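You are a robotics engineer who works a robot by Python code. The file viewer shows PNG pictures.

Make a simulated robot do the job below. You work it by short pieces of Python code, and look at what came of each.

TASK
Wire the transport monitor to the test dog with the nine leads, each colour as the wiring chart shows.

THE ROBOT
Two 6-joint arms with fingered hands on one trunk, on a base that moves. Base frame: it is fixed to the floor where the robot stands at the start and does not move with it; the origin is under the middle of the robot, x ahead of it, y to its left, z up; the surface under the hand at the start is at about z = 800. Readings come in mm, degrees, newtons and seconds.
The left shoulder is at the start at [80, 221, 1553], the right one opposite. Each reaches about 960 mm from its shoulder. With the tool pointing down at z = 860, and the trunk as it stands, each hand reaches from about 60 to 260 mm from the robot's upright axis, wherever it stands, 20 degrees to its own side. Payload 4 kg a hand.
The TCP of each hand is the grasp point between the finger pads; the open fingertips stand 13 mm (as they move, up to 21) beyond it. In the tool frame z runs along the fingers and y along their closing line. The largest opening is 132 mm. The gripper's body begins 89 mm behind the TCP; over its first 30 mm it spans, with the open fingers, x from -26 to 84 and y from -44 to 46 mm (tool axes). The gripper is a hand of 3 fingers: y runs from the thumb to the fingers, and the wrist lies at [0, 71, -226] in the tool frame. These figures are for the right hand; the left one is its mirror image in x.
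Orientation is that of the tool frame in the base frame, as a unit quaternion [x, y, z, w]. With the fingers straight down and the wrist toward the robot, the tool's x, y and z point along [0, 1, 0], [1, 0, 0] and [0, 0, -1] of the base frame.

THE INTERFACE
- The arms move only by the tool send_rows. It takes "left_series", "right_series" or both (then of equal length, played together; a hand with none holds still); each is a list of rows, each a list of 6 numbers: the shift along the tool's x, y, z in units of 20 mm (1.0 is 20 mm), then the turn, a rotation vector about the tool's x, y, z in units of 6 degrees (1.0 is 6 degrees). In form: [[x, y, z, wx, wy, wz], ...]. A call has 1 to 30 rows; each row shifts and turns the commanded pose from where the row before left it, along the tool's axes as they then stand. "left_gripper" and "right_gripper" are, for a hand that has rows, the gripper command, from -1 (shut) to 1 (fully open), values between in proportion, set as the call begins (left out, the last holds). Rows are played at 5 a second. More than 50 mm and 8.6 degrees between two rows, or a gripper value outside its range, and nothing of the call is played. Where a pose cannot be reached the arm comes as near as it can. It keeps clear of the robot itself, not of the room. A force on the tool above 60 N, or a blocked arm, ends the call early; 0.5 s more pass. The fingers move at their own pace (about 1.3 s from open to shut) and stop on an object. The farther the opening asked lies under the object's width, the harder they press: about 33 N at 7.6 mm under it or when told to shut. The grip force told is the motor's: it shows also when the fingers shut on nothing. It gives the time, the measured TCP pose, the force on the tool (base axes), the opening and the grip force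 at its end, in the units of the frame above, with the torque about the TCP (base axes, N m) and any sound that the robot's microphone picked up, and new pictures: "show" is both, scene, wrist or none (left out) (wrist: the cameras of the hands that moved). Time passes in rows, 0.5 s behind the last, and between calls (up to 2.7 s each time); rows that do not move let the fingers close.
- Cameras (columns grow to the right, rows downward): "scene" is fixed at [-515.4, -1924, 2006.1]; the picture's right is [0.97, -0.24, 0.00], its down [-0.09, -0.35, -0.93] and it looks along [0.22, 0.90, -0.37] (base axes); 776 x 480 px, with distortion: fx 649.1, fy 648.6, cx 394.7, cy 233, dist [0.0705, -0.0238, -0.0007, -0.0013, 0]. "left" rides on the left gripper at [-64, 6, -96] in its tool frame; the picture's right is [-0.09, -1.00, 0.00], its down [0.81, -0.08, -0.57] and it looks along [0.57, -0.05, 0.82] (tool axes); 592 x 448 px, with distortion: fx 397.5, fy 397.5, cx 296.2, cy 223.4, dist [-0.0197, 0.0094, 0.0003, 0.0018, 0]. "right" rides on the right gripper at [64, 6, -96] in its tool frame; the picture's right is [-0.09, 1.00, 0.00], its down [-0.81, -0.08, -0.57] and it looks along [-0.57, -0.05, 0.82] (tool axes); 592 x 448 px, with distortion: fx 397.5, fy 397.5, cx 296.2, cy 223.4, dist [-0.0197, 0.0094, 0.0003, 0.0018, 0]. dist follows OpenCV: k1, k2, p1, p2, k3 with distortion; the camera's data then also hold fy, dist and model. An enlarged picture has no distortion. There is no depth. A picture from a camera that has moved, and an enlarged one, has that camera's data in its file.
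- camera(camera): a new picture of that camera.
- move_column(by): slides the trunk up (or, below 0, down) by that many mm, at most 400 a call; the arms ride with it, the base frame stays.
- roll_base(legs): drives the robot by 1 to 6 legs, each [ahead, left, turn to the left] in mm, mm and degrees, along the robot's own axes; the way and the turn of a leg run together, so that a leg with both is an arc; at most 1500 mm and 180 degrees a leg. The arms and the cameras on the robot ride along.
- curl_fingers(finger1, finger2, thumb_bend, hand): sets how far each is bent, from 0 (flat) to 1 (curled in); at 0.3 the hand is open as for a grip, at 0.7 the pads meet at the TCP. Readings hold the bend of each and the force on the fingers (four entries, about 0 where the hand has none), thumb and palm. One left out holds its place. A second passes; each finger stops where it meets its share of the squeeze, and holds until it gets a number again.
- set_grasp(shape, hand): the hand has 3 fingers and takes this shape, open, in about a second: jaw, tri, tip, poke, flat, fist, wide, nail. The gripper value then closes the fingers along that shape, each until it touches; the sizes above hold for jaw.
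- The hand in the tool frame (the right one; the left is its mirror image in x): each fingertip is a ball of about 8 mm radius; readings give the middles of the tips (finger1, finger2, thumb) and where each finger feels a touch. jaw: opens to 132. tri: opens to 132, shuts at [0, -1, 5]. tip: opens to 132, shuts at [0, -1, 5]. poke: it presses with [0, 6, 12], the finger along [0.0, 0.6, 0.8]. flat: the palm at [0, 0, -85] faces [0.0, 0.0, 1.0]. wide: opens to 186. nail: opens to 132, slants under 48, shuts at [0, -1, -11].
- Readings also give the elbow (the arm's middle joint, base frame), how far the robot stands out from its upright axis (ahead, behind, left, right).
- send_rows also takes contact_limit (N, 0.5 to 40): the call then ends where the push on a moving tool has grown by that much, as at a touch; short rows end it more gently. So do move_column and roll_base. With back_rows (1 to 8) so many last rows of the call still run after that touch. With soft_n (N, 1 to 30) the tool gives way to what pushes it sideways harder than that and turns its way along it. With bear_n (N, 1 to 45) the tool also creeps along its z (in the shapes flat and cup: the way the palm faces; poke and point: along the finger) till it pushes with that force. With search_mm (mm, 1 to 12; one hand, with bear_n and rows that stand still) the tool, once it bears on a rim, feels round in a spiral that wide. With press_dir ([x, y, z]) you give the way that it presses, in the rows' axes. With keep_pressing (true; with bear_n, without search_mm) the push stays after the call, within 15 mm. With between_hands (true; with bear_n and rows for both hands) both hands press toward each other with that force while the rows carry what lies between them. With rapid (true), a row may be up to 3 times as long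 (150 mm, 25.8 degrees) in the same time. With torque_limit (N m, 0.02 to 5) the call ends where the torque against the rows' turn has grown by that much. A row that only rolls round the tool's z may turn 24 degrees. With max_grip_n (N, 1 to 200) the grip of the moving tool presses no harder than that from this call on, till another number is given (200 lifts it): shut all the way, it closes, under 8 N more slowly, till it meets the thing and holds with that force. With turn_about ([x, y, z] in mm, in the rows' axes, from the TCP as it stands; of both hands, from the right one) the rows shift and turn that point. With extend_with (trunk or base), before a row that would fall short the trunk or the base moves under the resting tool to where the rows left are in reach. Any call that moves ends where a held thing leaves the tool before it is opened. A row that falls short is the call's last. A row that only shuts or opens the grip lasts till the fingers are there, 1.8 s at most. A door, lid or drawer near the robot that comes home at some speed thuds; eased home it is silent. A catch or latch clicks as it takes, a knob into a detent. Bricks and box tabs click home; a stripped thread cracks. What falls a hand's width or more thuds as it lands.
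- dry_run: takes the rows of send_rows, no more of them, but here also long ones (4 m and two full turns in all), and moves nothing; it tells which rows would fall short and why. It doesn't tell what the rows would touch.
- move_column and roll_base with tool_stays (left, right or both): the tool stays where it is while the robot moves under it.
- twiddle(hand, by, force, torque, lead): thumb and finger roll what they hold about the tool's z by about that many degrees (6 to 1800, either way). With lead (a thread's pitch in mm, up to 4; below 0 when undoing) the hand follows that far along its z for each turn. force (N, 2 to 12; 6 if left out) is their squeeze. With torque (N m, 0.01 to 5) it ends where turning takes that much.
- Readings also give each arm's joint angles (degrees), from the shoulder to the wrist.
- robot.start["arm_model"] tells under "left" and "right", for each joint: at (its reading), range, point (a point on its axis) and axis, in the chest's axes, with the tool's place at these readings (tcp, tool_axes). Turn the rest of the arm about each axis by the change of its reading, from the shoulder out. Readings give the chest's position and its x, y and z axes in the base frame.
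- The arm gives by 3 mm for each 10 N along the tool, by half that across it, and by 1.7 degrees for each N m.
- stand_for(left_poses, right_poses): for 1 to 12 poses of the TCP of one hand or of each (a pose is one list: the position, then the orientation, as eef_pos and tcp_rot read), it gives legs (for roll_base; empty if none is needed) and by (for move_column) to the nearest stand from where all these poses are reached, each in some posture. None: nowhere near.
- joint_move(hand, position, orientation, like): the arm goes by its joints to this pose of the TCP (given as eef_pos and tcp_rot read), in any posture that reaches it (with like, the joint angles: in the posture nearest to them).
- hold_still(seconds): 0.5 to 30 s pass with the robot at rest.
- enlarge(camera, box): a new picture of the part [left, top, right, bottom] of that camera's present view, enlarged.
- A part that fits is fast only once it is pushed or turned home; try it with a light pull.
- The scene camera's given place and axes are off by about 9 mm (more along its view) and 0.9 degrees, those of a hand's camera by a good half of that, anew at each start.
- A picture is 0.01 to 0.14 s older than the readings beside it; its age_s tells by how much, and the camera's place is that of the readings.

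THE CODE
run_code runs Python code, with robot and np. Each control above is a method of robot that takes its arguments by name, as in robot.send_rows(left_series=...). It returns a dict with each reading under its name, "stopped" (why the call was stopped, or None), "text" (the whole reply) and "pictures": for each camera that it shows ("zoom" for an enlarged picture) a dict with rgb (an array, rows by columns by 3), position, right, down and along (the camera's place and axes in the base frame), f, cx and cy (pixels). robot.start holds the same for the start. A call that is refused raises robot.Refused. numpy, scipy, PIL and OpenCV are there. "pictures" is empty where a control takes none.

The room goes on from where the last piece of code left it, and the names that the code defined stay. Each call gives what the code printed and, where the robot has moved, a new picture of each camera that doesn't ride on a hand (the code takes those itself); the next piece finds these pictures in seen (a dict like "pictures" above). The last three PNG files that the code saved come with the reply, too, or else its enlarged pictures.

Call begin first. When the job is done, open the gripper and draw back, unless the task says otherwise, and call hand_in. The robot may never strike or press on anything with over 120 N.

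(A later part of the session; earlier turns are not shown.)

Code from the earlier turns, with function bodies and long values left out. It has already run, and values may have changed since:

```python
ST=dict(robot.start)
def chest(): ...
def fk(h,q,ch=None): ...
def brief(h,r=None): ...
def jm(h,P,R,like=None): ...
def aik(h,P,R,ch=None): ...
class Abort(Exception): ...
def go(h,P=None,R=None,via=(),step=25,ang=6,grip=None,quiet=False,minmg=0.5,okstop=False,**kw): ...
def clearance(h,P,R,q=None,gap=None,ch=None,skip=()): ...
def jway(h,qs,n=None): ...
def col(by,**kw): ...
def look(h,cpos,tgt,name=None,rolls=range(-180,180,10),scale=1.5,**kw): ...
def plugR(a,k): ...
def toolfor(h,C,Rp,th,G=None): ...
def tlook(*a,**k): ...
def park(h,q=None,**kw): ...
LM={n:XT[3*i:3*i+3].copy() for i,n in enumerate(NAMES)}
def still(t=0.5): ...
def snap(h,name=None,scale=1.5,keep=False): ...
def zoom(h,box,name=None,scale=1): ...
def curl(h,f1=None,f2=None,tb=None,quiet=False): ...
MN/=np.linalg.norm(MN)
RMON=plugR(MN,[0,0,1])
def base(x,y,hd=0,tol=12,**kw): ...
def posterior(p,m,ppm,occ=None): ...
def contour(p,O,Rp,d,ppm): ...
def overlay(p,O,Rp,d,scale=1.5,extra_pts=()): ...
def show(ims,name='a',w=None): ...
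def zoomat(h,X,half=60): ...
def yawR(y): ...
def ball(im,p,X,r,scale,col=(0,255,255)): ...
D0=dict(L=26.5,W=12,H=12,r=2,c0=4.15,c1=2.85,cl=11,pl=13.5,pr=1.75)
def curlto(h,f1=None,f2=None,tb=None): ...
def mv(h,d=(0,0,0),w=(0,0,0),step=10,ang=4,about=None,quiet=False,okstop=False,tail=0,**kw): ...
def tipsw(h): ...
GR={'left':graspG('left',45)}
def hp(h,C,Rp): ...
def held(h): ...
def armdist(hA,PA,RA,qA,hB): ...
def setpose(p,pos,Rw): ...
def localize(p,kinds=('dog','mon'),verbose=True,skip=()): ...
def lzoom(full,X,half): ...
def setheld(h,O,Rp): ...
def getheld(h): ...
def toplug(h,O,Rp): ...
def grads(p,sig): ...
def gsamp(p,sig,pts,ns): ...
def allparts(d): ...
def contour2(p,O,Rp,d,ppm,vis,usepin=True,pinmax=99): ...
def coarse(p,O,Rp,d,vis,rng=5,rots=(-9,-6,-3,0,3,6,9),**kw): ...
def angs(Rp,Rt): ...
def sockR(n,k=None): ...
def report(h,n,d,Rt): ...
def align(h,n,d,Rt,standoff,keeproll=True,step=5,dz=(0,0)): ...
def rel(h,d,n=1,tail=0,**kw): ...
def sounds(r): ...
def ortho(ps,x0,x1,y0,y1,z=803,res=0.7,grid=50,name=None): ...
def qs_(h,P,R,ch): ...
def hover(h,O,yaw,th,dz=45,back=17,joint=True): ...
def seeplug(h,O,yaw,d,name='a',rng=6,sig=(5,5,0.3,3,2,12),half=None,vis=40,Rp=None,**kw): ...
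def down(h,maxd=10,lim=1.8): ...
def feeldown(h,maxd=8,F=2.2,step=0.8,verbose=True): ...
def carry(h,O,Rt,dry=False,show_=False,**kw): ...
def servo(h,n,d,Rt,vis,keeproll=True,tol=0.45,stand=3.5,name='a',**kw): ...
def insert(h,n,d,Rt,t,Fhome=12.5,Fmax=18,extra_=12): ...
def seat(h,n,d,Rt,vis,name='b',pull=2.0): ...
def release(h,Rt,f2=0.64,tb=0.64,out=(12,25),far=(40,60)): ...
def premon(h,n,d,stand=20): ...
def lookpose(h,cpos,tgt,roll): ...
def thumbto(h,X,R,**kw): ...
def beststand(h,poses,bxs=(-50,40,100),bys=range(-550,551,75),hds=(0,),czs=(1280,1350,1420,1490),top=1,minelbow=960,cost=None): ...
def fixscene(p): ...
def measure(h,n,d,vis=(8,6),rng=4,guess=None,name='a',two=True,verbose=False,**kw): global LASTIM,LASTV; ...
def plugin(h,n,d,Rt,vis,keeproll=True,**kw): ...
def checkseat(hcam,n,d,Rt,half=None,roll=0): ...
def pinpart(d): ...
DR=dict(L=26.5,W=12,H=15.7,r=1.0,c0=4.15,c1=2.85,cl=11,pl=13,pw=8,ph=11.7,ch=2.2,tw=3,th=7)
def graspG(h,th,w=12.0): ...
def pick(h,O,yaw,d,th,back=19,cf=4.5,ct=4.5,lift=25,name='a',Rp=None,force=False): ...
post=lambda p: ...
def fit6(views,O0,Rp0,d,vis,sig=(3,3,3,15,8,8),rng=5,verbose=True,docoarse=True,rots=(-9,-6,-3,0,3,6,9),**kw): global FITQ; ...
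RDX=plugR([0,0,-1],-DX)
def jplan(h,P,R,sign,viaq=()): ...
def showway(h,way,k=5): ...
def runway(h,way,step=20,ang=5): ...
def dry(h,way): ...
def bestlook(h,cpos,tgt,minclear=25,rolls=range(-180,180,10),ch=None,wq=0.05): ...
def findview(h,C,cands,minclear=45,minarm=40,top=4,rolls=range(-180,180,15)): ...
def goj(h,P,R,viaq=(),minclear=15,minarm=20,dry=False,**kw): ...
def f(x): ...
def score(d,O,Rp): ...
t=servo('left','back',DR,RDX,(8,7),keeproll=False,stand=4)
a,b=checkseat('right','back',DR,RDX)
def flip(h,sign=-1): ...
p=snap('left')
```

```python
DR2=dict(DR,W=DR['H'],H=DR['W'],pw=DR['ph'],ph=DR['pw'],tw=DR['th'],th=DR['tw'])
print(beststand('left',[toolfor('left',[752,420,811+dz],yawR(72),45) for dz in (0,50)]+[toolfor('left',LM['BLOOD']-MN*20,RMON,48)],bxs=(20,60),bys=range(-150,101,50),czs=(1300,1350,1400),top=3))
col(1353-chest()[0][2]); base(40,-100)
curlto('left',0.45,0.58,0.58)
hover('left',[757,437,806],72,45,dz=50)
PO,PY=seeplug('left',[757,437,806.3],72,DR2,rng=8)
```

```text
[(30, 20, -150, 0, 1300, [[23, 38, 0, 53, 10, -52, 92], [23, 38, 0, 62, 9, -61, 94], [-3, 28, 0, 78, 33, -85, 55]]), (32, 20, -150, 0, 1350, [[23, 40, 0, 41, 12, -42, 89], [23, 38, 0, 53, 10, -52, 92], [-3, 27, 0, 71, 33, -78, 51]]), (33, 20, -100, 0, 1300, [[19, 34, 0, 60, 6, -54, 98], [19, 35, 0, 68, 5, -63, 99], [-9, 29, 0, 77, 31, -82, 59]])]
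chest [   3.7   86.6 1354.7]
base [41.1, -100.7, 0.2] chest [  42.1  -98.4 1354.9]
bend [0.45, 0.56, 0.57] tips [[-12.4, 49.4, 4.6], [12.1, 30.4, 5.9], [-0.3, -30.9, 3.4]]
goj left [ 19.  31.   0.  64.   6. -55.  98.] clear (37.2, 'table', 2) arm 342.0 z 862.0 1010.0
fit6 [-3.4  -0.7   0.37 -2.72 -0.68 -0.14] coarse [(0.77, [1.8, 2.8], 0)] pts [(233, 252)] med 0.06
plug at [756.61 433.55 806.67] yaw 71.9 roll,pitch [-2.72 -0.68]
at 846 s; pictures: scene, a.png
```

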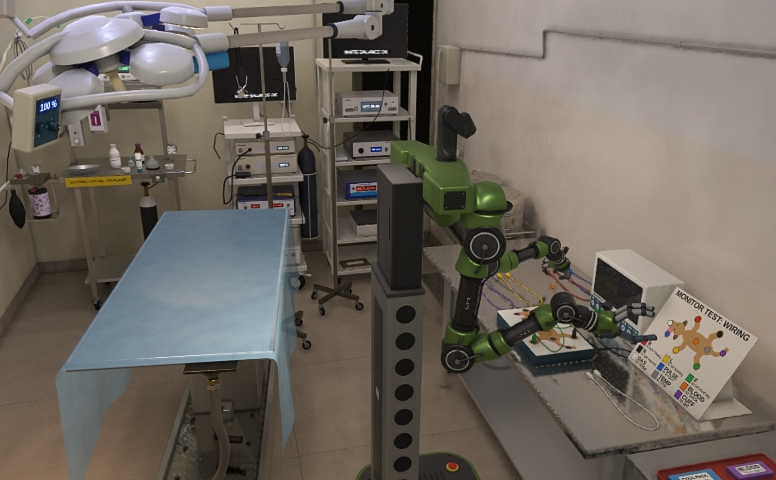

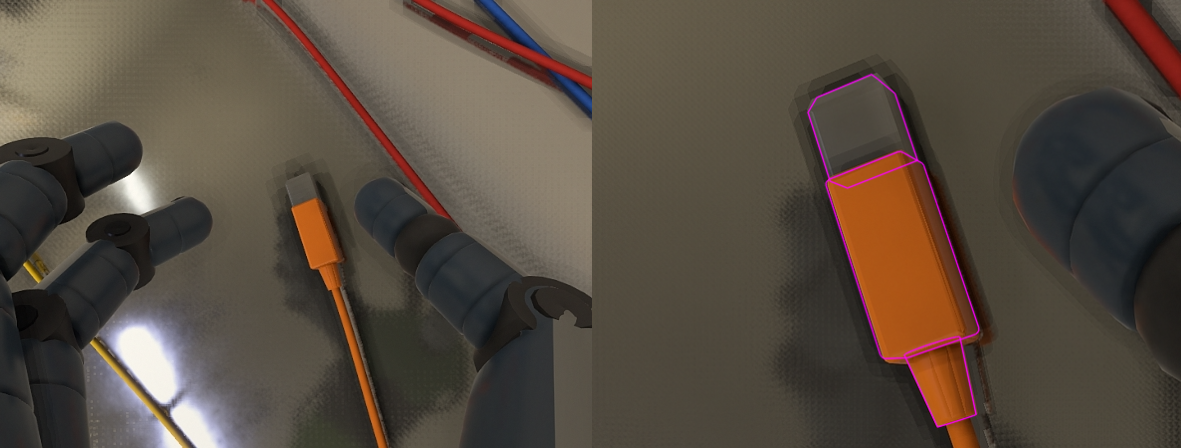

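```python
YC=1.7
def graspG(h,th,w=12.0):
    s=1 if h=='right' else -1
    d=w+12.3; sb=12/d; cb=np.sqrt(1-sb*sb)
    v=np.array([s*cb,sb,0]); z=np.array([0,0,1.]); t=np.radians(th)
    a=np.cos(t)*z+np.sin(t)*v; k=-np.sin(t)*z+np.cos(t)*v
    return np.array([-6*s,YC,4.3]),np.array([a,np.cross(k,a),k]).T
def pick(h,O,yaw,d,th,back=19,cf=4.5,ct=4.5,lift=25,name='a',Rp=None,force=False):
    Rp=yawR(yaw) if Rp is None else Rp; O=np.array(O,float); O[2]=806; GR[h]=graspG(h,th,d['W'])
    hy=np.sqrt((d['W']+12.3)**2-144)/2
    bf=lambda y:0.7-(y-8.3)/168; bt=lambda y:0.7-(-y-8.6)/168
    P,R=hp(h,O-back*Rp[:,0]+[0,0,26],Rp); go(h,P,R,step=10,ang=2,quiet=True)
    curlto(h,1.0,bf(YC+hy+cf),bt(YC-hy-ct)); rel(h,[0,0,-17],3,1)
    ok,ff=feeldown(h,10,F=3)
    pa=snap(h)
    if not force and (not ok or ff[1]>0.8 or ff[4]<0.5):
        show([pa['rgb']],name or 'a'); raise Abort('not down on the table with the thumb')
    r=curl(h,None,0.75,0.76,quiet=True); print('closed',r[h+'_fingertips'][1:],r[h+'_grasp_force'])
    if r[h+'_grasp_force']<8: raise Abort('no grip')
    C=held(h)[0]; setheld(h,C+Rp[:,0]*back-Rp[:,2]*(10.3-d['H']/2),Rp)
    rel(h,[0,0,lift],4,2); still(1.5); print('lifted ff',ST[h+'_finger forces'],ST[h+'_fingertips'][1:],'F',ST[h+'_mean force'])
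    O2,Rp2=getheld(h); z=zoomat(h,O2,70)
    O3,Rp3=fit6([z],O2,Rp2,d,6,sig=(5,4,0.7,4,1.5,10),rng=5,verbose=False); C,Rg=held(h); print('face rel pinch',Rg.T@(O3-C),angs(Rp3,Rg))
    if name: show([pa['rgb'],overlay(z,O3,Rp3,d,1)],name)
    if Rg[:,0]@(O3-C)<15.5 or abs(angs(Rp3,Rg)[2])>14: raise Abort('poor grasp')
    setheld(h,O3,Rp3)
pick('left',PO,PY,DR2,45,name='b')
go('left',*toplug('left',[715,150,960],yawR(15)),via=[toplug('left',[740,400,930],yawR(60))],step=15,ang=3,quiet=True)
premon('left','BLOOD',DR2); print(ST['left_fingertips'])
C=LM['BLOOD']-MN*25
_=findview('right',C,[[x,y,z] for x in (660,690) for y in (-300,-350) for z in (1020,1050)],minclear=35)
zs=zoom('scene',[480,250,700,410]); show([snap('left')['rgb'],zs['rgb']])
```

```text
bend [1.0, 0.64, 0.67] tips [[-12.7, -22.1, -43.9], [12.3, 17.8, 5.2], [0.1, -14.2, 4.4]]
feel 5 Fz 4.23 tips z [813.96 810.64] ff [0.1, 0.0, 0.0, 0.0, 6.0, 0.0] [None, None, [5.0, -16.1, 14.9]]
closed [[11.7, 12.1, 5.3], [0.0, -8.0, 2.7]] 15.3
lifted ff [0.0, 14.9, 0.1, 0.0, 15.1, 0.0] [[11.7, 12.1, 5.3], [0.0, -8.0, 2.7]] F [0.01, -0.14, -0.27]
face rel pinch [19.28  0.26 -3.68] [-1.82 -0.35  0.38]
left p [742.8 -22.2 861. ] z [ 0.7   0.03 -0.71] x [-0.63  0.49 -0.6 ] F [0.3, -0.3, -1.5] gap 35.5 gf 15.0 q [-11  18   0  84  29 -76  58] stop: None
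[[-12.7, -22.1, -43.9], [11.7, 12.1, 5.3], [0.0, -8.0, 2.7]]
(4.0, [660, -300, 1050], 15, 48, (50.5, 'chart2', 0), 104, [8, 5, 0, 93, 103, -67, 53])
(3.9, [660, -350, 1050], 30, 49, (62.5, 'chart2', 0), 154, [13, 4, 0, 98, 101, -61, 70])
(3.5, [660, -300, 1020], 30, 54, (50.7, 'chart2', 0), 99, [6, 3, 0, 93, 106, -56, 56])
(3.5, [660, -350, 1020], 30, 50, (53.2, 'chart2', 0), 147, [13, 5, 0, 90, 109, -65, 59])
at 870 s; pictures: scene, b.png, a.png
```

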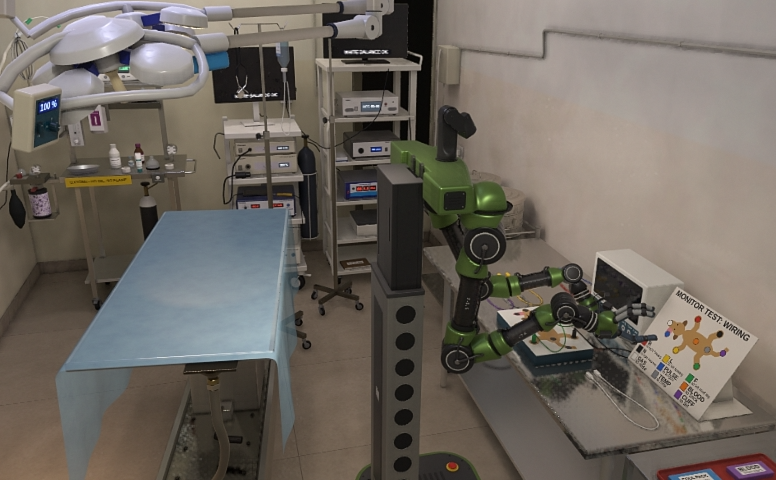

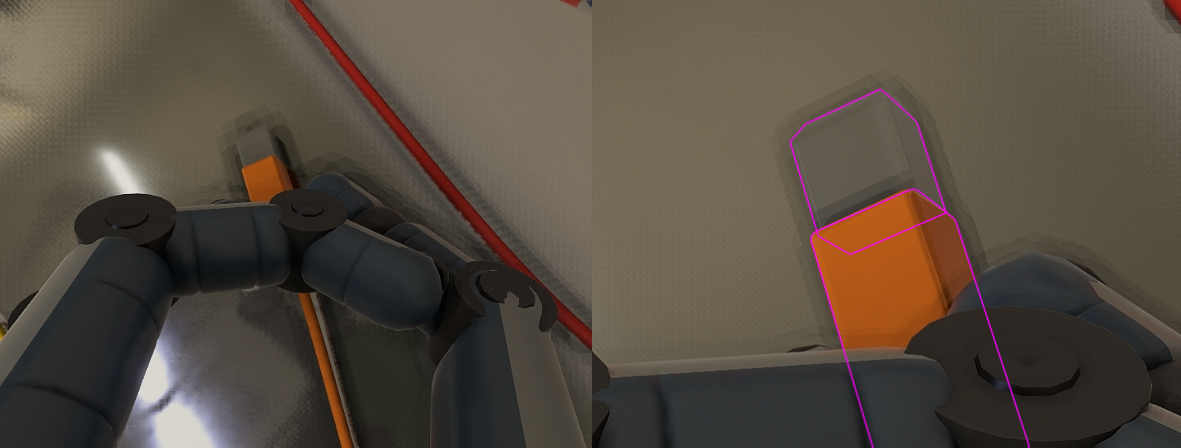

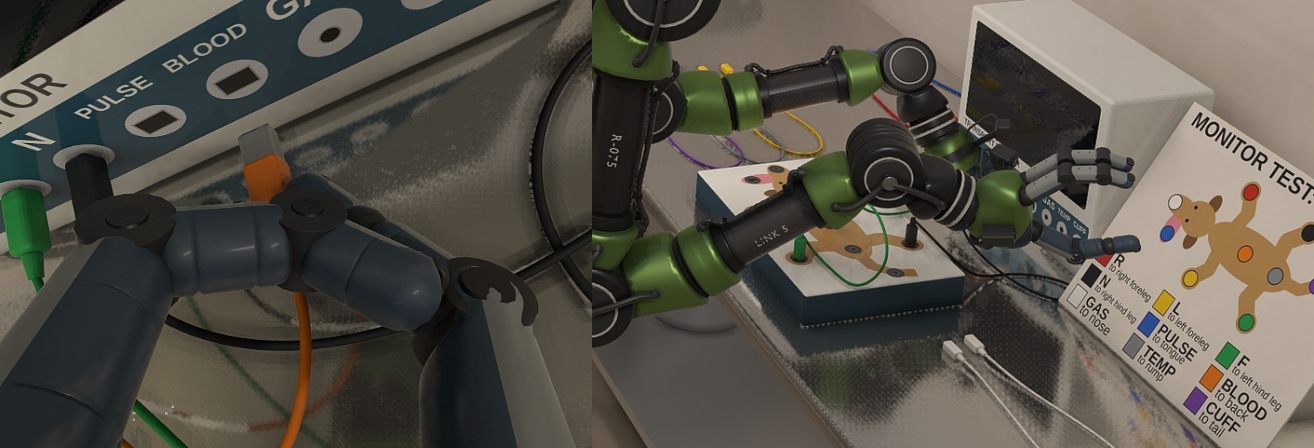

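```python
look('right',[660,-320,1025],C,rolls=[25,30])
measure('left','BLOOD',DR2,vis=(8,6),rng=5,name=None); report('left','BLOOD',DR2,RMON)
t=servo('left','BLOOD',DR2,RMON,(8,6),keeproll=False,stand=4)
```

```text
roll 25 P [ 697.32 -225.14  970.62]
goj right [  9.   4.   0.  91. 108. -64.  54.] clear (48.8, 'chart2', 0) arm 118.0 z 964.0 1122.0
 left loc [0.8 0.2 0.1] right loc [-0.1  1.   0.1]
tip rel BLOOD (axial,lat,up) [-18.87  -0.48  -3.25] roll,pitch,yaw [-0.86  4.32 -1.04]
 left loc [1.1 0.1 0.8] right loc [-0.2  1.   0.1]
tip rel BLOOD (axial,lat,up) [-3.79  1.6  -0.24] roll,pitch,yaw [0.23 0.3  0.39]
 left loc [ 0.5  0.7 -0.1] right loc [-0.2  1.1  0.1]
tip rel BLOOD (axial,lat,up) [-4.06  0.45 -0.04] roll,pitch,yaw [0.27 0.17 0.2 ]
at 880 s; pictures: scene, a.png
```

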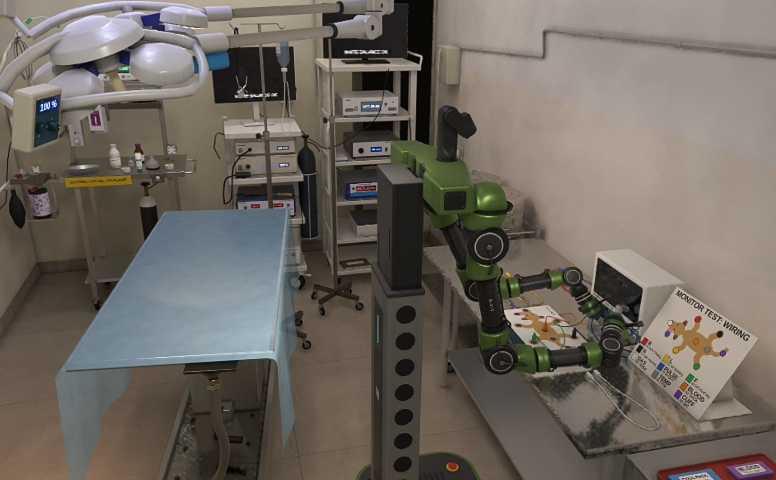

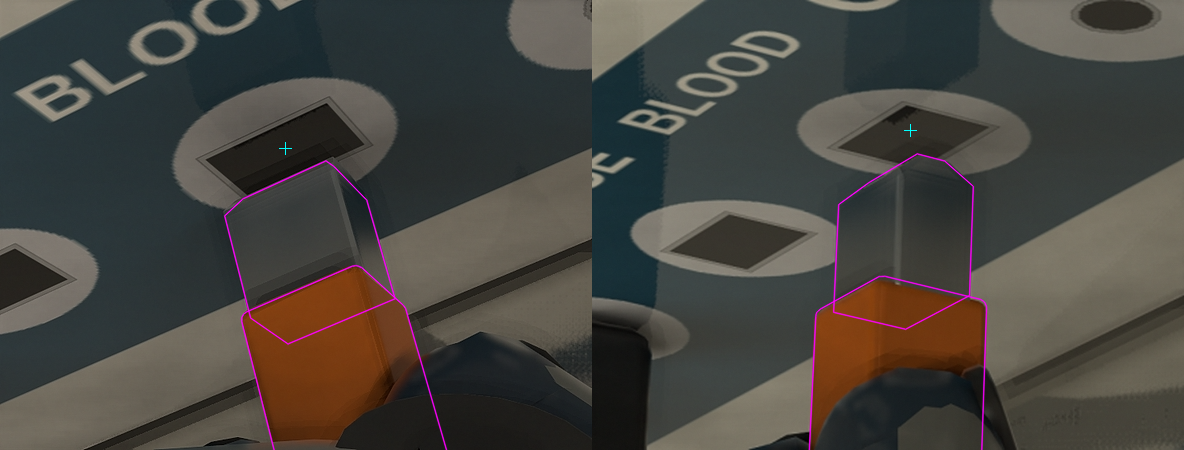

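```python
measure('left','BLOOD',DR2,vis=(8,6),rng=3,name=None); t,an=report('left','BLOOD',DR2,RMON); brief('left')
if not(-6<t[0]<-2 and np.hypot(t[1],t[2])<0.9 and np.abs(an).max()<1.5 and ST['left_grasp_force']>10): 
    show([LASTIM]); raise Abort('not as left')
insert('left','BLOOD',DR2,RMON,t)
g=seat('left','BLOOD',DR2,RMON,(8,6),name='a')
```

```text
 left loc [ 0.5  0.7 -0.1] right loc [-0.2  1.1  0.1]
tip rel BLOOD (axial,lat,up) [-4.04  0.5  -0.07] roll,pitch,yaw [0.3  0.21 0.27]
left p [757.4 -22.2 861.2] z [ 0.76  0.05 -0.65] x [-0.59  0.5  -0.64] F [0.1, -0.5, 0.3] gap 35.5 gf 15.4 q [-11  18   0  83  27 -71  56] stop: None
0.0:0.1 1.5:0.4 3.0:0.2 4.5:2.2 6.0:3.5 7.5:3.8 9.0:4.2 10.5:5.5 12.0:7.6 13.5:9.6 15.0:11.8(2,1) 16.5:12.9 18.0:13.0 19.5:12.7['heard: snap'] snapped True
pull -2.2 1.0 2.5
 left loc [0.2 0.6 1.4] right loc [-0.4  0.1  0.1]
face rel socket [-0.92 -0.13 -0.17] [1.4  1.75 2.27]
at 897 s; pictures: scene, a.png
```

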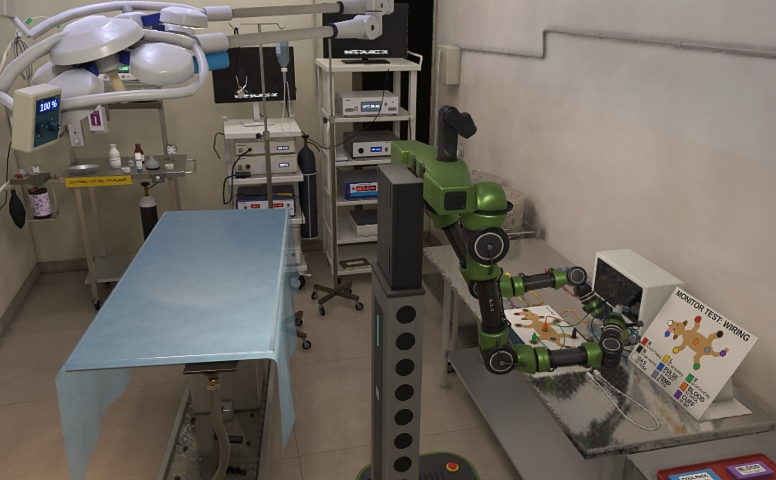

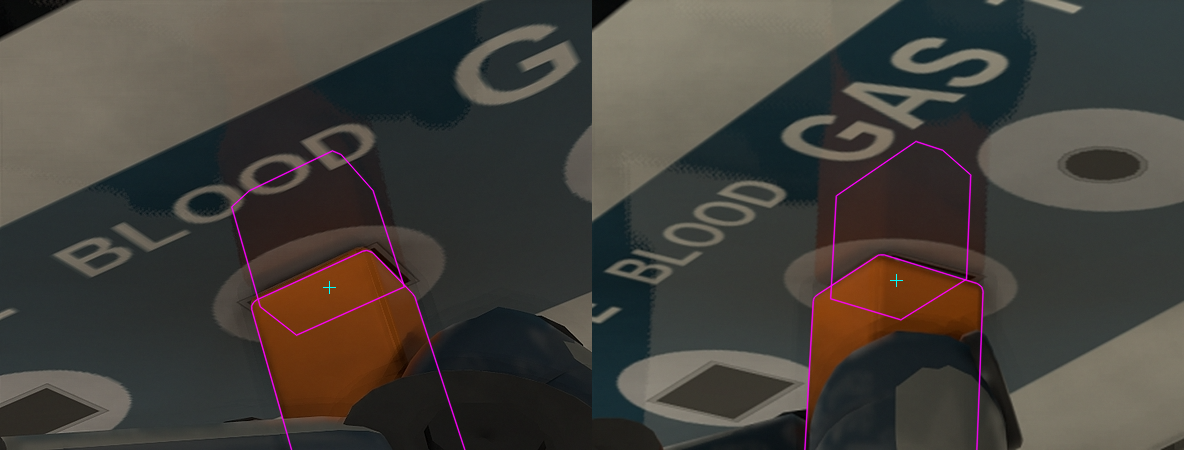

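```python
release('left',RMON,f2=0.63,tb=0.65,out=(12,25),far=(40,80))
a,b=checkseat('right','BLOOD',DR2,RMON)
mv('right',[-30,-20,50],quiet=True); park('right')
curlto('left',0.3,0.3,0.3)
mv('left',[-40,30,50],quiet=True)
tlook('left',[540,30,1230],[610,30,830],rolls=range(-50,50,10)); still()
p=snap('left'); im=ortho([p],380,830,-220,300,z=846,res=0.9); show([im,b])
for k in ([0,1,0],[-0.4,1,0],[-1,1,0],[0.4,1,0]):
    print(k,beststand('left',[toolfor('left',LM['RF']+[0,0,dz],plugR([0,0,-1],k),40) for dz in (20,110)],bxs=(-30,40),bys=range(-400,101,50),czs=(1350,1420,1490),top=2))
print(beststand('left',[toolfor('left',[800,562,811+dz],yawR(90),40) for dz in (0,60)],bxs=(60,110),bys=range(-150,101,50),czs=(1280,1310,1350),top=3))
```

```text
released F [0.68, 0.16, -0.19] [0.0, 0.1, 0.1, 0.1, 0.0, 0.0]
F [-0.6, 0.5, -0.5] []
F [0.4, -0.6, 0.2] []
BLOOD face rel socket [-1.03 -0.12 -0.24] [ 0.59 -0.26  0.41]
goj right [ 20. -14.   0. 140.   0. -62.  20.] clear (94.4, 'chart2', 0) arm 136.0 z 1004.0 1134.0
bend [0.31, 0.3, 0.3] tips [[-12.3, 72.1, 5.8], [12.0, 74.8, 5.4], [1.3, -75.2, 3.8]]
roll -50 P [ 561.18   31.54 1116.43]
goj left [-27.  12.   0. 139. -16. -94. 138.] clear (80.7, 'monitor', 1) arm 262.0 z 1022.0 1117.0
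[0, 1, 0] [(28, -30, -300, 0, 1420, [[33, 36, 0, 39, 69, -81, 115], [33, 31, 0, 62, 67, -87, 132]]), (25, -30, -250, 0, 1350, [[29, 27, 0, 67, 67, -83, 134], [29, 28, 0, 80, 66, -89, 147]])]
[-0.4, 1, 0] [(34, -30, -400, 0, 1420, [[42, 33, 0, 44, 71, -70, 121], [42, 30, 0, 65, 66, -76, 138]]), (29, -30, -350, 0, 1420, [[38, 26, 0, 57, 69, -68, 128], [38, 24, 0, 74, 64, -74, 143]])]
[-1, 1, 0] [(26, -30, -400, 0, 1490, [[41, 22, 0, 50, 76, -46, 123], [41, 17, 0, 73, 61, -52, 146]]), (26, -30, 0, 0, 1350, [[-12, 0, 0, 103, -7, -36, -135], [-12, 3, 0, 115, -5, -50, -138]])]
[0.4, 1, 0] [(26, -30, -100, 0, 1420, [[12, 33, 0, 44, 69, -82, 117], [12, 29, 0, 66, 67, -89, 133]]), (26, -30, -50, 0, 1350, [[7, 28, 0, 65, 67, -83, 133], [7, 29, 0, 78, 66, -89, 146]])]
[(29, 60, -50, 0, 1280, [[22, 51, 0, 31, -13, -40, 120], [22, 48, 0, 46, -10, -53, 116]]), (37, 60, 0, 0, 1280, [[18, 45, 0, 42, -15, -47, 124], [18, 44, 0, 54, -13, -57, 120]]), (30, 60, 0, 0, 1310, [[18, 47, 0, 33, -17, -40, 127], [18, 44, 0, 49, -14, -52, 122]])]
at 919 s; pictures: scene, a.png
```

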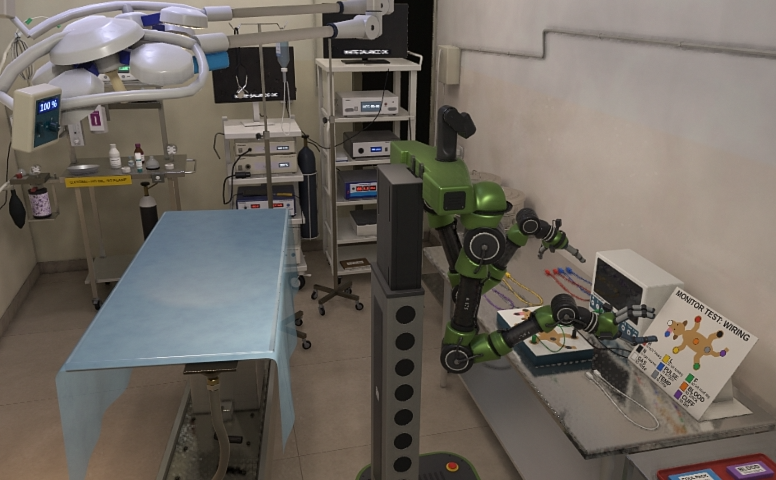

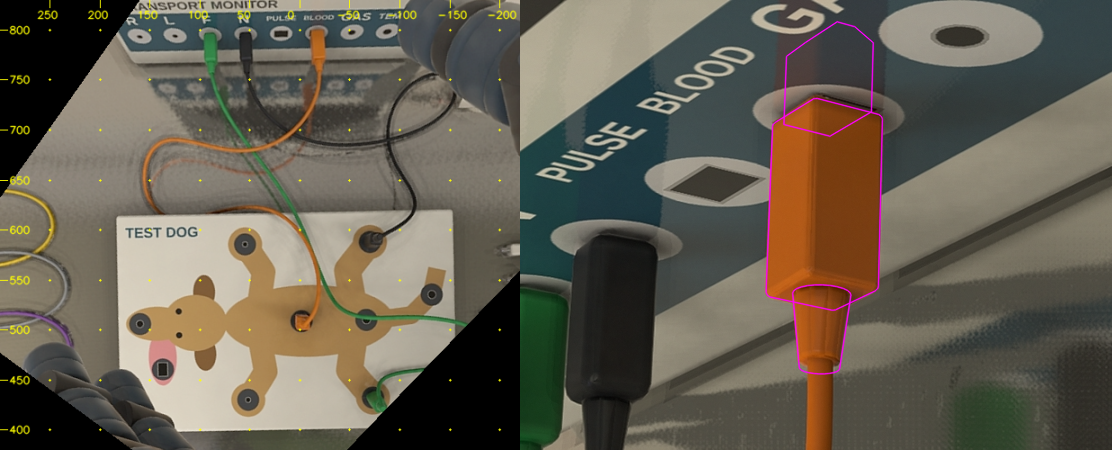

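```python
goj('left',*toolfor('left',[650,330,1050],yawR(80),42),quiet=True)
col(1310-chest()[0][2]); base(75,0)
curlto('left',0.45,0.58,0.58)
hover('left',[799,580,806],90,40,dz=50,joint=False)
PO,PY=seeplug('left',[799,580,806],90,D0,rng=8,name='b')
if FITQ[0]<0.85 or FITQ[1]>0.08: raise Abort('check fit')
pick('left',PO,PY,D0,40)
```

```text
goj left [  9.  23.   0. 110.  -8. -92. 113.] clear (76.8, 'monitor', 2) arm 268.0 z 1056.0 1114.0
chest [  43.7  -97.9 1310.8]
base [75.4, 2.7, 0.2] chest [  77.6    0.4 1311.1]
bend [0.44, 0.56, 0.57] tips [[-11.6, 49.7, 5.1], [12.4, 31.2, 6.3], [0.3, -31.4, 4.3]]
fit6 [-2.07  2.06  0.02 -2.28 -0.26  1.1 ] coarse [(0.76, [-1.0, 2.8], 0)] pts [(230, 241)] med 0.04
plug at [796.94 577.93 806.02] yaw 91.1 roll,pitch [-2.28 -0.23]
bend [1.0, 0.65, 0.67] tips [[-11.7, -21.7, -42.5], [11.6, 15.8, 5.4], [-0.2, -14.7, 4.1]]
feel 3 Fz 3.01 tips z [813.14 811.34] ff [0.0, 0.0, 0.0, 0.0, 3.3, 0.0] [None, None, [5.0, -18.2, 12.5]]
closed [[11.5, 10.4, 4.2], [0.6, -8.8, 4.9]] 18.2
lifted ff [0.1, 17.0, 0.1, 0.0, 17.0, 0.0] [[11.5, 10.4, 4.2], [0.6, -8.8, 4.9]] F [0.03, -0.18, -0.31]
face rel pinch [20.6   0.62 -4.79] [ 3.56 -1.24  2.26]
at 943 s; pictures: scene, b.png, a.png
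```

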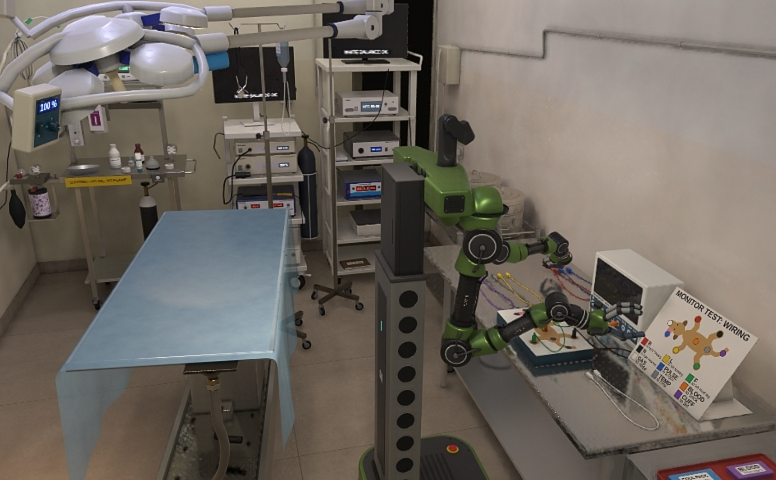

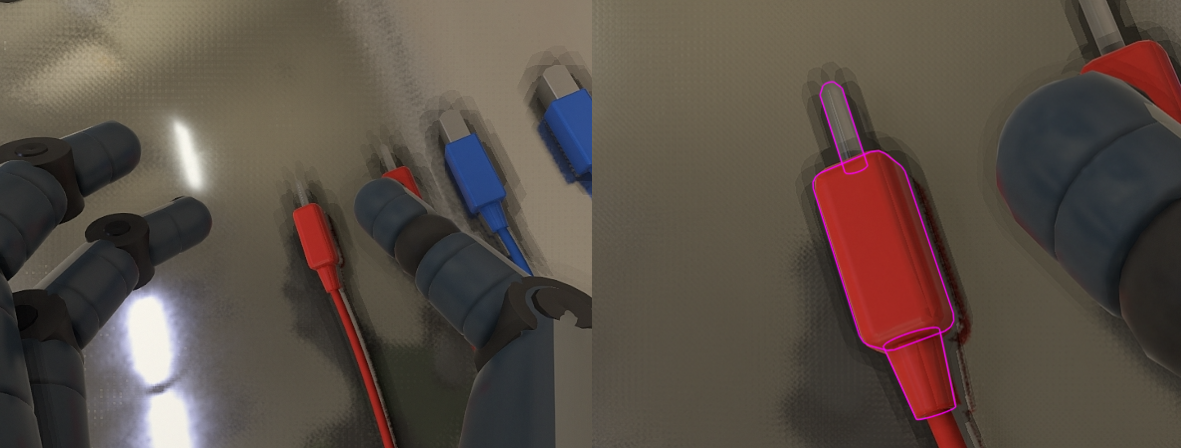

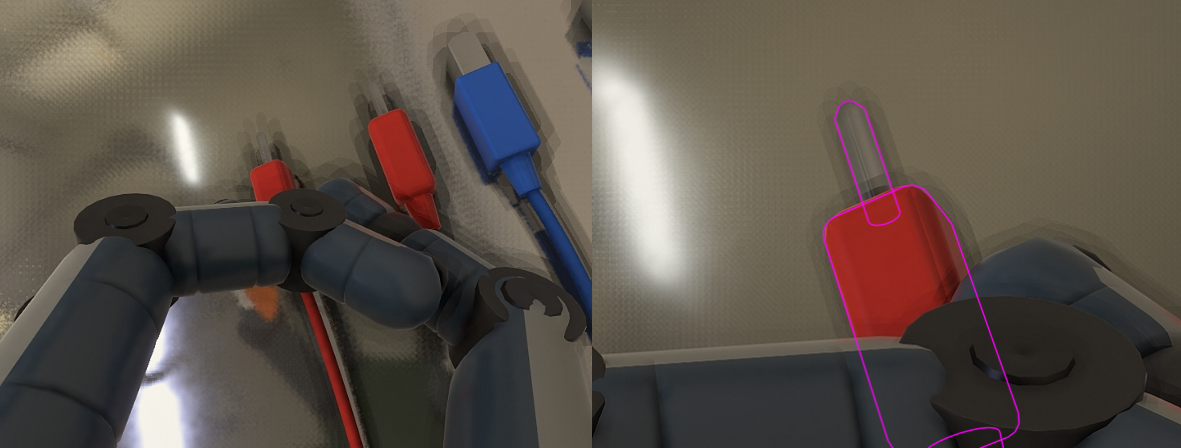

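```python
def flipcarry(Rt,Oend,Omid=(690,490,960),b=(0,90),cz=1416):
    h='left'; O,Rp=getheld(h)
    go(h,*toplug(h,Omid,yawR(82)),via=[toplug(h,O+[-5,0,60],Rp)],step=15,ang=3,quiet=True)
    col(cz-chest()[0][2],tool_stays=h); base(*b,tool_stays=h)
    q=np.array(ST[h+'_joint angles'],float); q1=np.array([q[0],12,0,97,62,-18,106.]); q2=np.array([q[0],10,0,99,64,22,105.])
    way=jway(h,[q1]); cl=min(clearance(h,p,R_,qq,gap=12)[0] for p,R_,qq in jway(h,[q1,q2]))
    if cl<50: raise Abort(f'clearance {cl}')
    runway(h,way); P,R,_=fk(h,q2); jm(h,P,R,like=q2)
    way=jplan(h,*toplug(h,Oend,Rt),+1); cl=min(clearance(h,p,R_,qq,gap=12)[0] for p,R_,qq in way)
    if cl<50: raise Abort(f'clearance {cl}')
    runway(h,way); print(ST[h+'_fingertips'][1:],ST[h+'_grasp_force'])
RRF=plugR([0,0,-1],[-1,0.35,0])
flipcarry(RDX,[630,350,970])
print([(t[0].round(),round(t[1])) for t in aik('left',*toplug('left',LM['RF']+[0,0,5],RRF))])
go('left',*toplug('left',LM['RF']+[0,0,14+18],RRF),via=[toplug('left',[630,170,970],RRF),toplug('left',LM['RF']+[0,10,90],RRF)],step=12,ang=3,quiet=True); brief('left')
C=LM['RF']+[0,0,12]
_=findview('right',C,[C+[dx,dy,dz] for dx,dy in ((60,-280),(110,-250),(100,-320)) for dz in (170,220)],top=6)
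zs=zoom('scene',[480,240,680,380]); show([snap('left')['rgb'],zs['rgb']])
```

```text
chest [  76.6    1.3 1415.1]
base [-0.3, 89.0, 0.2] chest [   3.    89.8 1414. ]
left p [ 758.1  304.3 1084. ] z [ 0.88 -0.02 -0.47] x [-0.17 -0.95 -0.27] F [-0.5, -0.1, -0.1] gap 36.1 gf 17.3 q [  3  12   0  98  62 -18 106] stop: None
left p [ 727.7  434.1 1147.3] z [ 0.87  0.44 -0.22] x [ 0.44 -0.9  -0.03] F [-0.1, -0.2, 0.0] gap 36.1 gf 17.1 q [  3  10   0 100  65  22 104] stop: None
left p [617.8 355.3 990.5] z [ 0.66  0.08 -0.75] x [ 0.69 -0.46  0.55] F [0.0, 0.8, -0.1] gap 36.1 gf 16.9 q [ -6   0   0 112 129  63  86] stop: None
[[11.5, 10.4, 4.2], [0.6, -8.8, 4.9]] 16.9
[(array([-40.,   4.,   0.,  87., -67., -64., -65.]), 51), (array([-40.,   4.,   0.,  87., 113.,  64., 115.]), 51)]
left p [578.9  63.3 899. ] z [ 0.65 -0.15 -0.75] x [ 0.49 -0.67  0.56] F [-1.0, 0.1, -0.7] gap 36.1 gf 17.2 q [-41   4   0  92 114  67 110] stop: None
(1.9, [647, -225, 1077], 30, 37, (120.5, 'dog', 0), 165, [18, 16, 0, 96, 65, -78, 123])
(1.6, [647, -225, 1027], 30, 40, (78.8, 'dog', 0), 164, [19, 15, 0, 89, 69, -75, 123])
(0.6, [697, -195, 1077], 15, 31, (97.4, 'monitor', 2), 145, [15, 25, 0, 83, 68, -84, 116])
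(0.4, [687, -265, 1077], 30, 32, (89.8, 'monitor', 2), 163, [21, 26, 0, 83, 64, -83, 129])
(0.2, [697, -195, 1027], 15, 34, (80.2, 'dog', 0), 145, [15, 25, 0, 76, 70, -81, 117])
(-0.0, [687, -265, 1027], 30, 35, (88.4, 'monitor', 9), 163, [21, 27, 0, 75, 65, -80, 130])
at 970 s; pictures: scene, a.png
```

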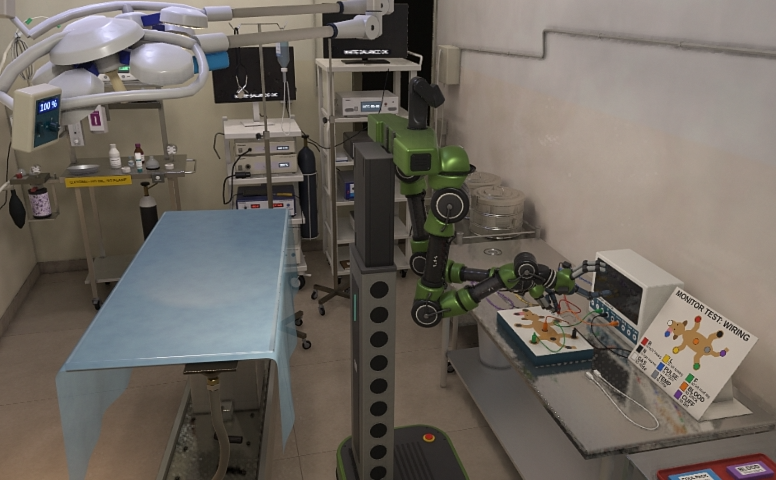

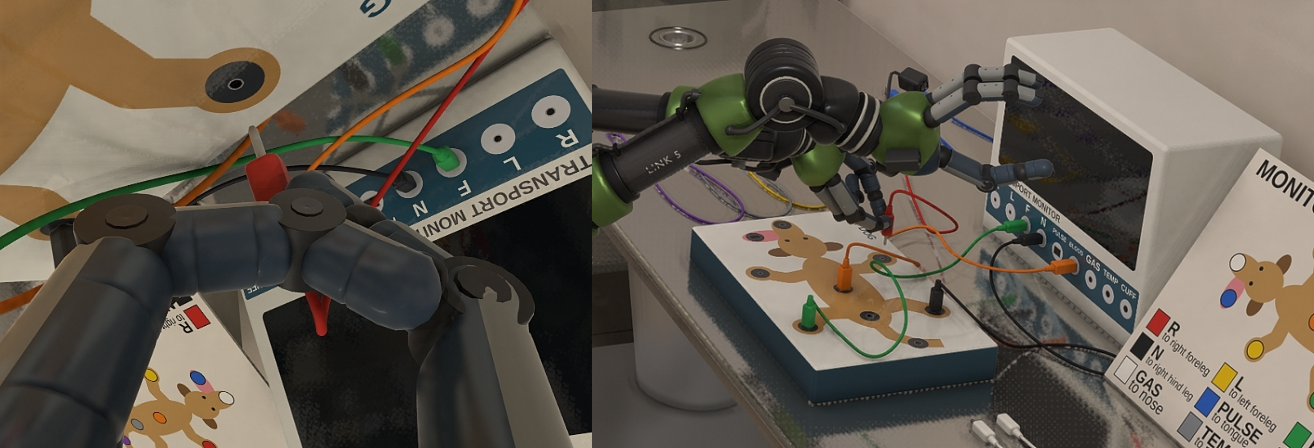

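```python
look('right',[660,-225,1035],C,rolls=[25,30])
measure('left','RF',D0,vis=(8,8),rng=6,name=None); t,an=report('left','RF',D0,RRF); print(FITQ)
if FITQ[0]<0.7 or FITQ[1]>0.1 or np.hypot(an[1],an[2])>12: show([LASTIM]); raise Abort('check fit')
g=plugin('left','RF',D0,RRF,(8,8))
```

```text
roll 25 P [ 637.09 -130.41  972.74]
goj right [ 19.  18.   0.  86.  70. -78. 120.] clear (80.8, 'dog', 1) arm 163.0 z 958.0 1177.0
 left loc [-0.1  0.1 -0.1] right loc [-0.5  0.9  0.3]
tip rel RF (axial,lat,up) [-18.7    0.08  -1.14] roll,pitch,yaw [-4.06 -1.13 -0.68]
(0.9479166666666666, 0.07629406237343608)
 left loc [-0.4 -0.6 -0.1] right loc [-0.3  0.7 -0.1]
tip rel RF (axial,lat,up) [-3.75 -0.93 -0.34] roll,pitch,yaw [-4.45 -0.43  0.22]
 left loc [0.1 0.  0.1] right loc [-0.3  0.7 -0.1]
tip rel RF (axial,lat,up) [-3.04  0.55  0.2 ] roll,pitch,yaw [-3.92 -0.23  0.11]
0.0:-0.2 1.5:0.8 3.0:1.2 4.5:3.1(2,1) 6.0:2.5 7.5:3.4 9.0:4.6 10.5:5.6 12.0:8.0(2,1) 13.5:8.9(2,1) 15.0:10.2(1,2) 16.5:9.2(2,2)['heard: snap'] 18.0:9.6(2,1) 19.5:11.8 21.0:13.5 snapped True
pull -6.5 -4.4 -3.2 -0.9 1.1 3.9
 left loc [0. 0. 0.] right loc [-0.   0.1  0.3]
face rel socket [-0.36 -0.03 -0.34] [-2.29 -0.87  1.4 ]
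at 998 s; pictures: scene, a.png
```

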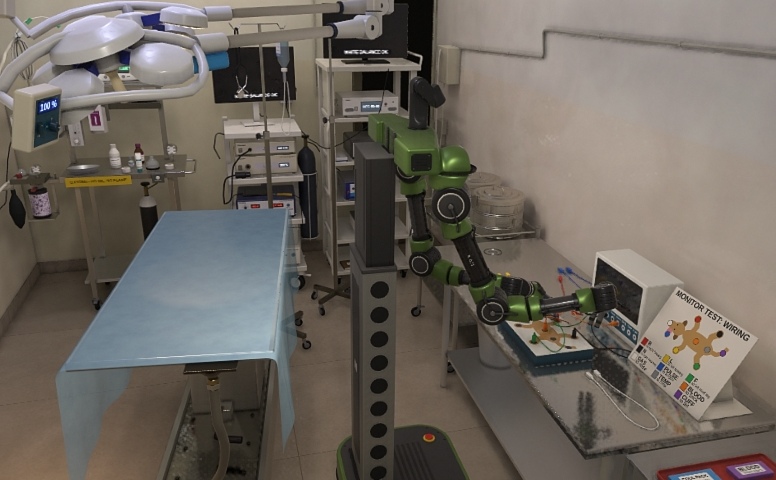

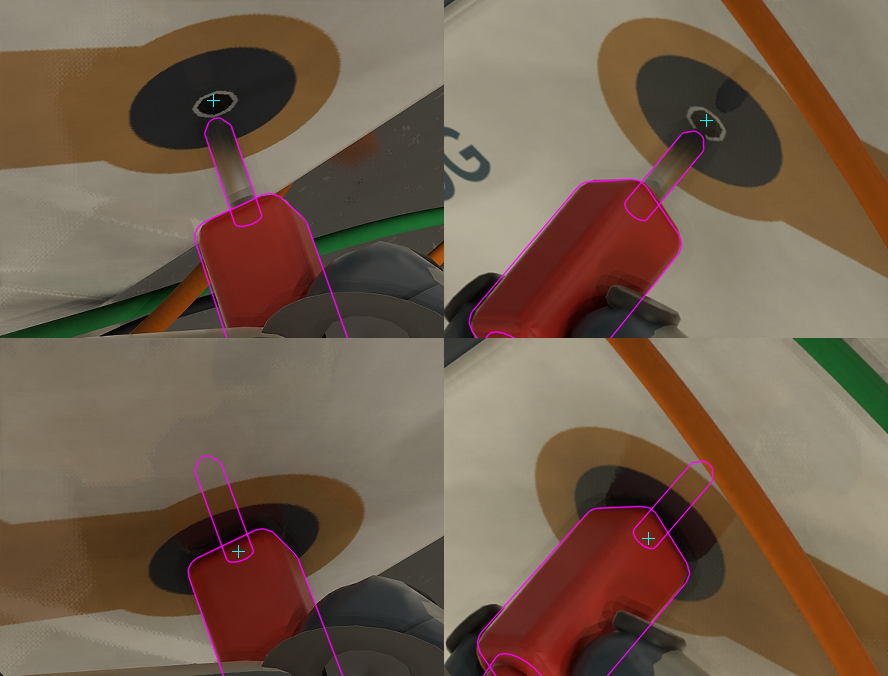

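```python
release('left',RRF,f2=0.63,tb=0.65,out=(18,28),far=(90,15))
a,b=checkseat('right','RF',D0,RRF)
mv('right',[0,-20,60],quiet=True); park('right')
go('left',*toplug('left',[560,300,1030],RDX),via=[toplug('left',[540,90,1030],RDX)],quiet=True)
flip('left')
curlto('left',0.3,0.3,0.3)
tlook('left',[620,380,1200],[720,380,800],rolls=range(-50,50,10)); still()
p=snap('left'); im=ortho([p],520,950,60,640,res=0.95); show([im,b])
```

```text
released F [0.25, -0.54, -0.27] [0.1, 0.0, 0.0, 0.0, 0.0, 0.0]
F [-0.9, 0.1, 0.6] []
F [-0.3, -0.5, 0.5] []
RF face rel socket [-0.56  0.01  0.1 ] [-8.52  0.44  0.77]
goj right [ 20. -14.   0. 140.   0. -62.  20.] clear (116.8, 'monitor', 2) arm 160.0 z 1008.0 1194.0
178.9
left p [ 615.5  266.7 1146.6] z [ 0.94  0.3  -0.18] x [ 0.22 -0.91 -0.36] F [0.0, 0.2, 0.6] gap 34.2 gf 0.1 q [-16  -8   0 119  66  18  83] stop: None
left p [ 599.7  131.  1087.6] z [ 0.91 -0.19 -0.38] x [-0.39 -0.71 -0.58] F [-0.8, 0.1, 0.0] gap 34.2 gf 0.2 q [-16  -8   0 119  64 -22  85] stop: None
bend [0.32, 0.3, 0.3] tips [[-11.3, 71.2, 6.3], [11.6, 73.6, 4.5], [0.3, -74.7, 4.4]]
roll -20 P [ 649.84  380.69 1088.39]
goj left [ 13.  11.   0. 117.  40. -81.  85.] clear (134.5, 'monitor', 2) arm 285.0 z 1089.0 1097.0
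at 1028 s; pictures: scene, a.png
```

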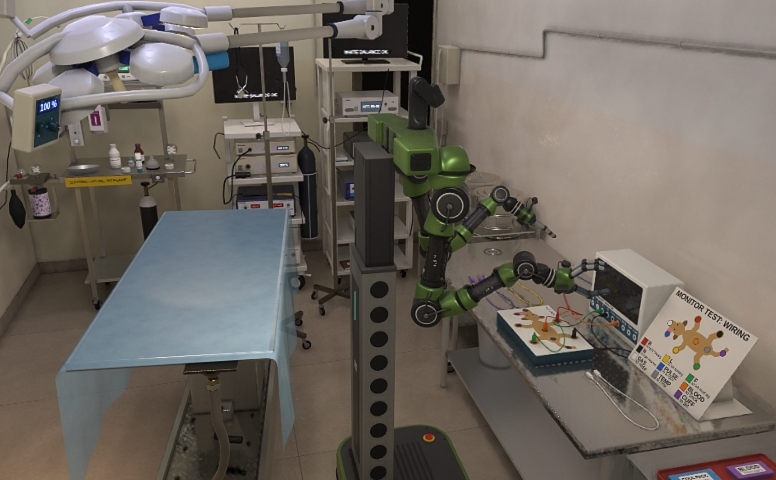

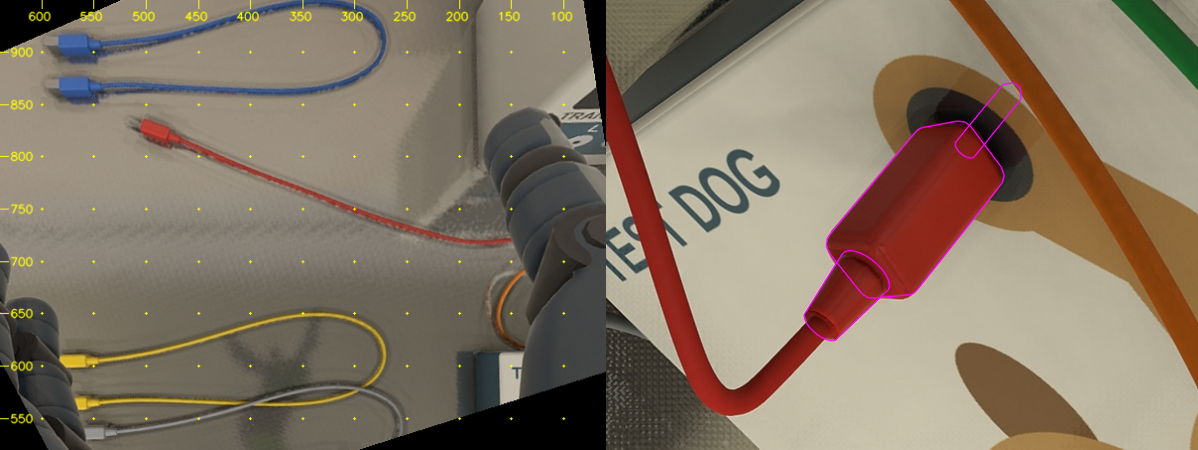

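```python
col(1310-chest()[0][2]); base(80,-50)
curlto('left',0.45,0.58,0.58)
hover('left',[828,505,806],71,45,dz=50)
PO,PY=seeplug('left',[828,505,806],71,D0,rng=8,name='b')
if FITQ[0]<0.85 or FITQ[1]>0.08: raise Abort('check fit')
pick('left',PO,PY,D0,45,name=None)
col(45)
go('left',*toplug('left',[735,270,960],yawR(20)),via=[toplug('left',[800,460,930],yawR(60))],step=15,ang=3,quiet=True)
premon('left','R',D0); print(ST['left_fingertips'])
C=LM['R']-MN*25
_=findview('right',C,[[x,y,z] for x in (660,690) for y in (-150,-200) for z in (1030,1060)],minclear=45)
zs=zoom('scene',[480,250,700,410]); show([snap('left')['rgb'],zs['rgb']])
```

```text
chest [   2.8   90.2 1310.9]
base [78.5, -50.7, 0.1] chest [  81.7  -50.6 1310.9]
bend [0.45, 0.57, 0.57] tips [[-13.0, 49.8, 6.0], [11.8, 30.4, 6.2], [-0.2, -31.5, 3.7]]
goj left [ 20.  38.   0.  59.   8. -58.  95.] clear (34.7, 'monitor', 2) arm 341.0 z 862.0 974.0
fit6 [-1.8  -1.59 -0.19 -1.56 -0.27 -1.3 ] coarse [(0.75, [1.8, 1.1], 0)] pts [(236, 242)] med 0.03
plug at [828.92 502.78 805.81] yaw 69.7 roll,pitch [-1.56 -0.29]
bend [0.99, 0.65, 0.67] tips [[-12.4, -21.9, -43.0], [12.3, 15.3, 5.8], [-0.3, -14.1, 3.6]]
feel 5 Fz 3.44 tips z [813.41 812.98] ff [0.1, 0.0, 0.1, 0.1, 3.2, 0.1] [None, None, [5.4, -19.7, 12.9]]
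closed [[12.4, 8.9, 4.3], [-0.1, -10.7, 4.3]] 14.1
lifted ff [0.1, 11.8, 0.0, 0.0, 11.8, 0.1] [[11.6, 8.2, 4.8], [-0.7, -11.9, 4.2]] F [-0.03, 0.17, -0.04]
face rel pinch [22.09 -1.29 -4.8 ] [ 2.84 -0.38  4.44]
chest [  82.6  -51.2 1353.3]
left p [736.  157.3 864.9] z [ 0.7  -0.07 -0.71] x [-0.6   0.49 -0.63] F [-0.4, 0.2, -1.0] gap 35.6 gf 12.2 q [  8  11   0  94  40 -91  42] stop: None
[[-11.9, -21.4, -43.6], [11.2, 7.6, 3.3], [-0.7, -11.9, 4.2]]
(4.3, [660, -200, 1060], 15, 46, (70.8, 'chart2', 0), 191, [1, -1, 0, 101, 105, -61, 56])
(4.1, [660, -150, 1060], 0, 48, (59.1, 'monitor', 0), 142, [-3, 3, 0, 96, 104, -67, 41])
(3.8, [660, -200, 1030], 15, 49, (61.6, 'chart2', 0), 185, [1, 0, 0, 94, 113, -66, 45])
(3.7, [660, -150, 1030], 15, 52, (65.4, 'monitor', 0), 136, [-6, 0, 0, 95, 110, -57, 42])
at 1061 s; pictures: scene, b.png, a.png
```

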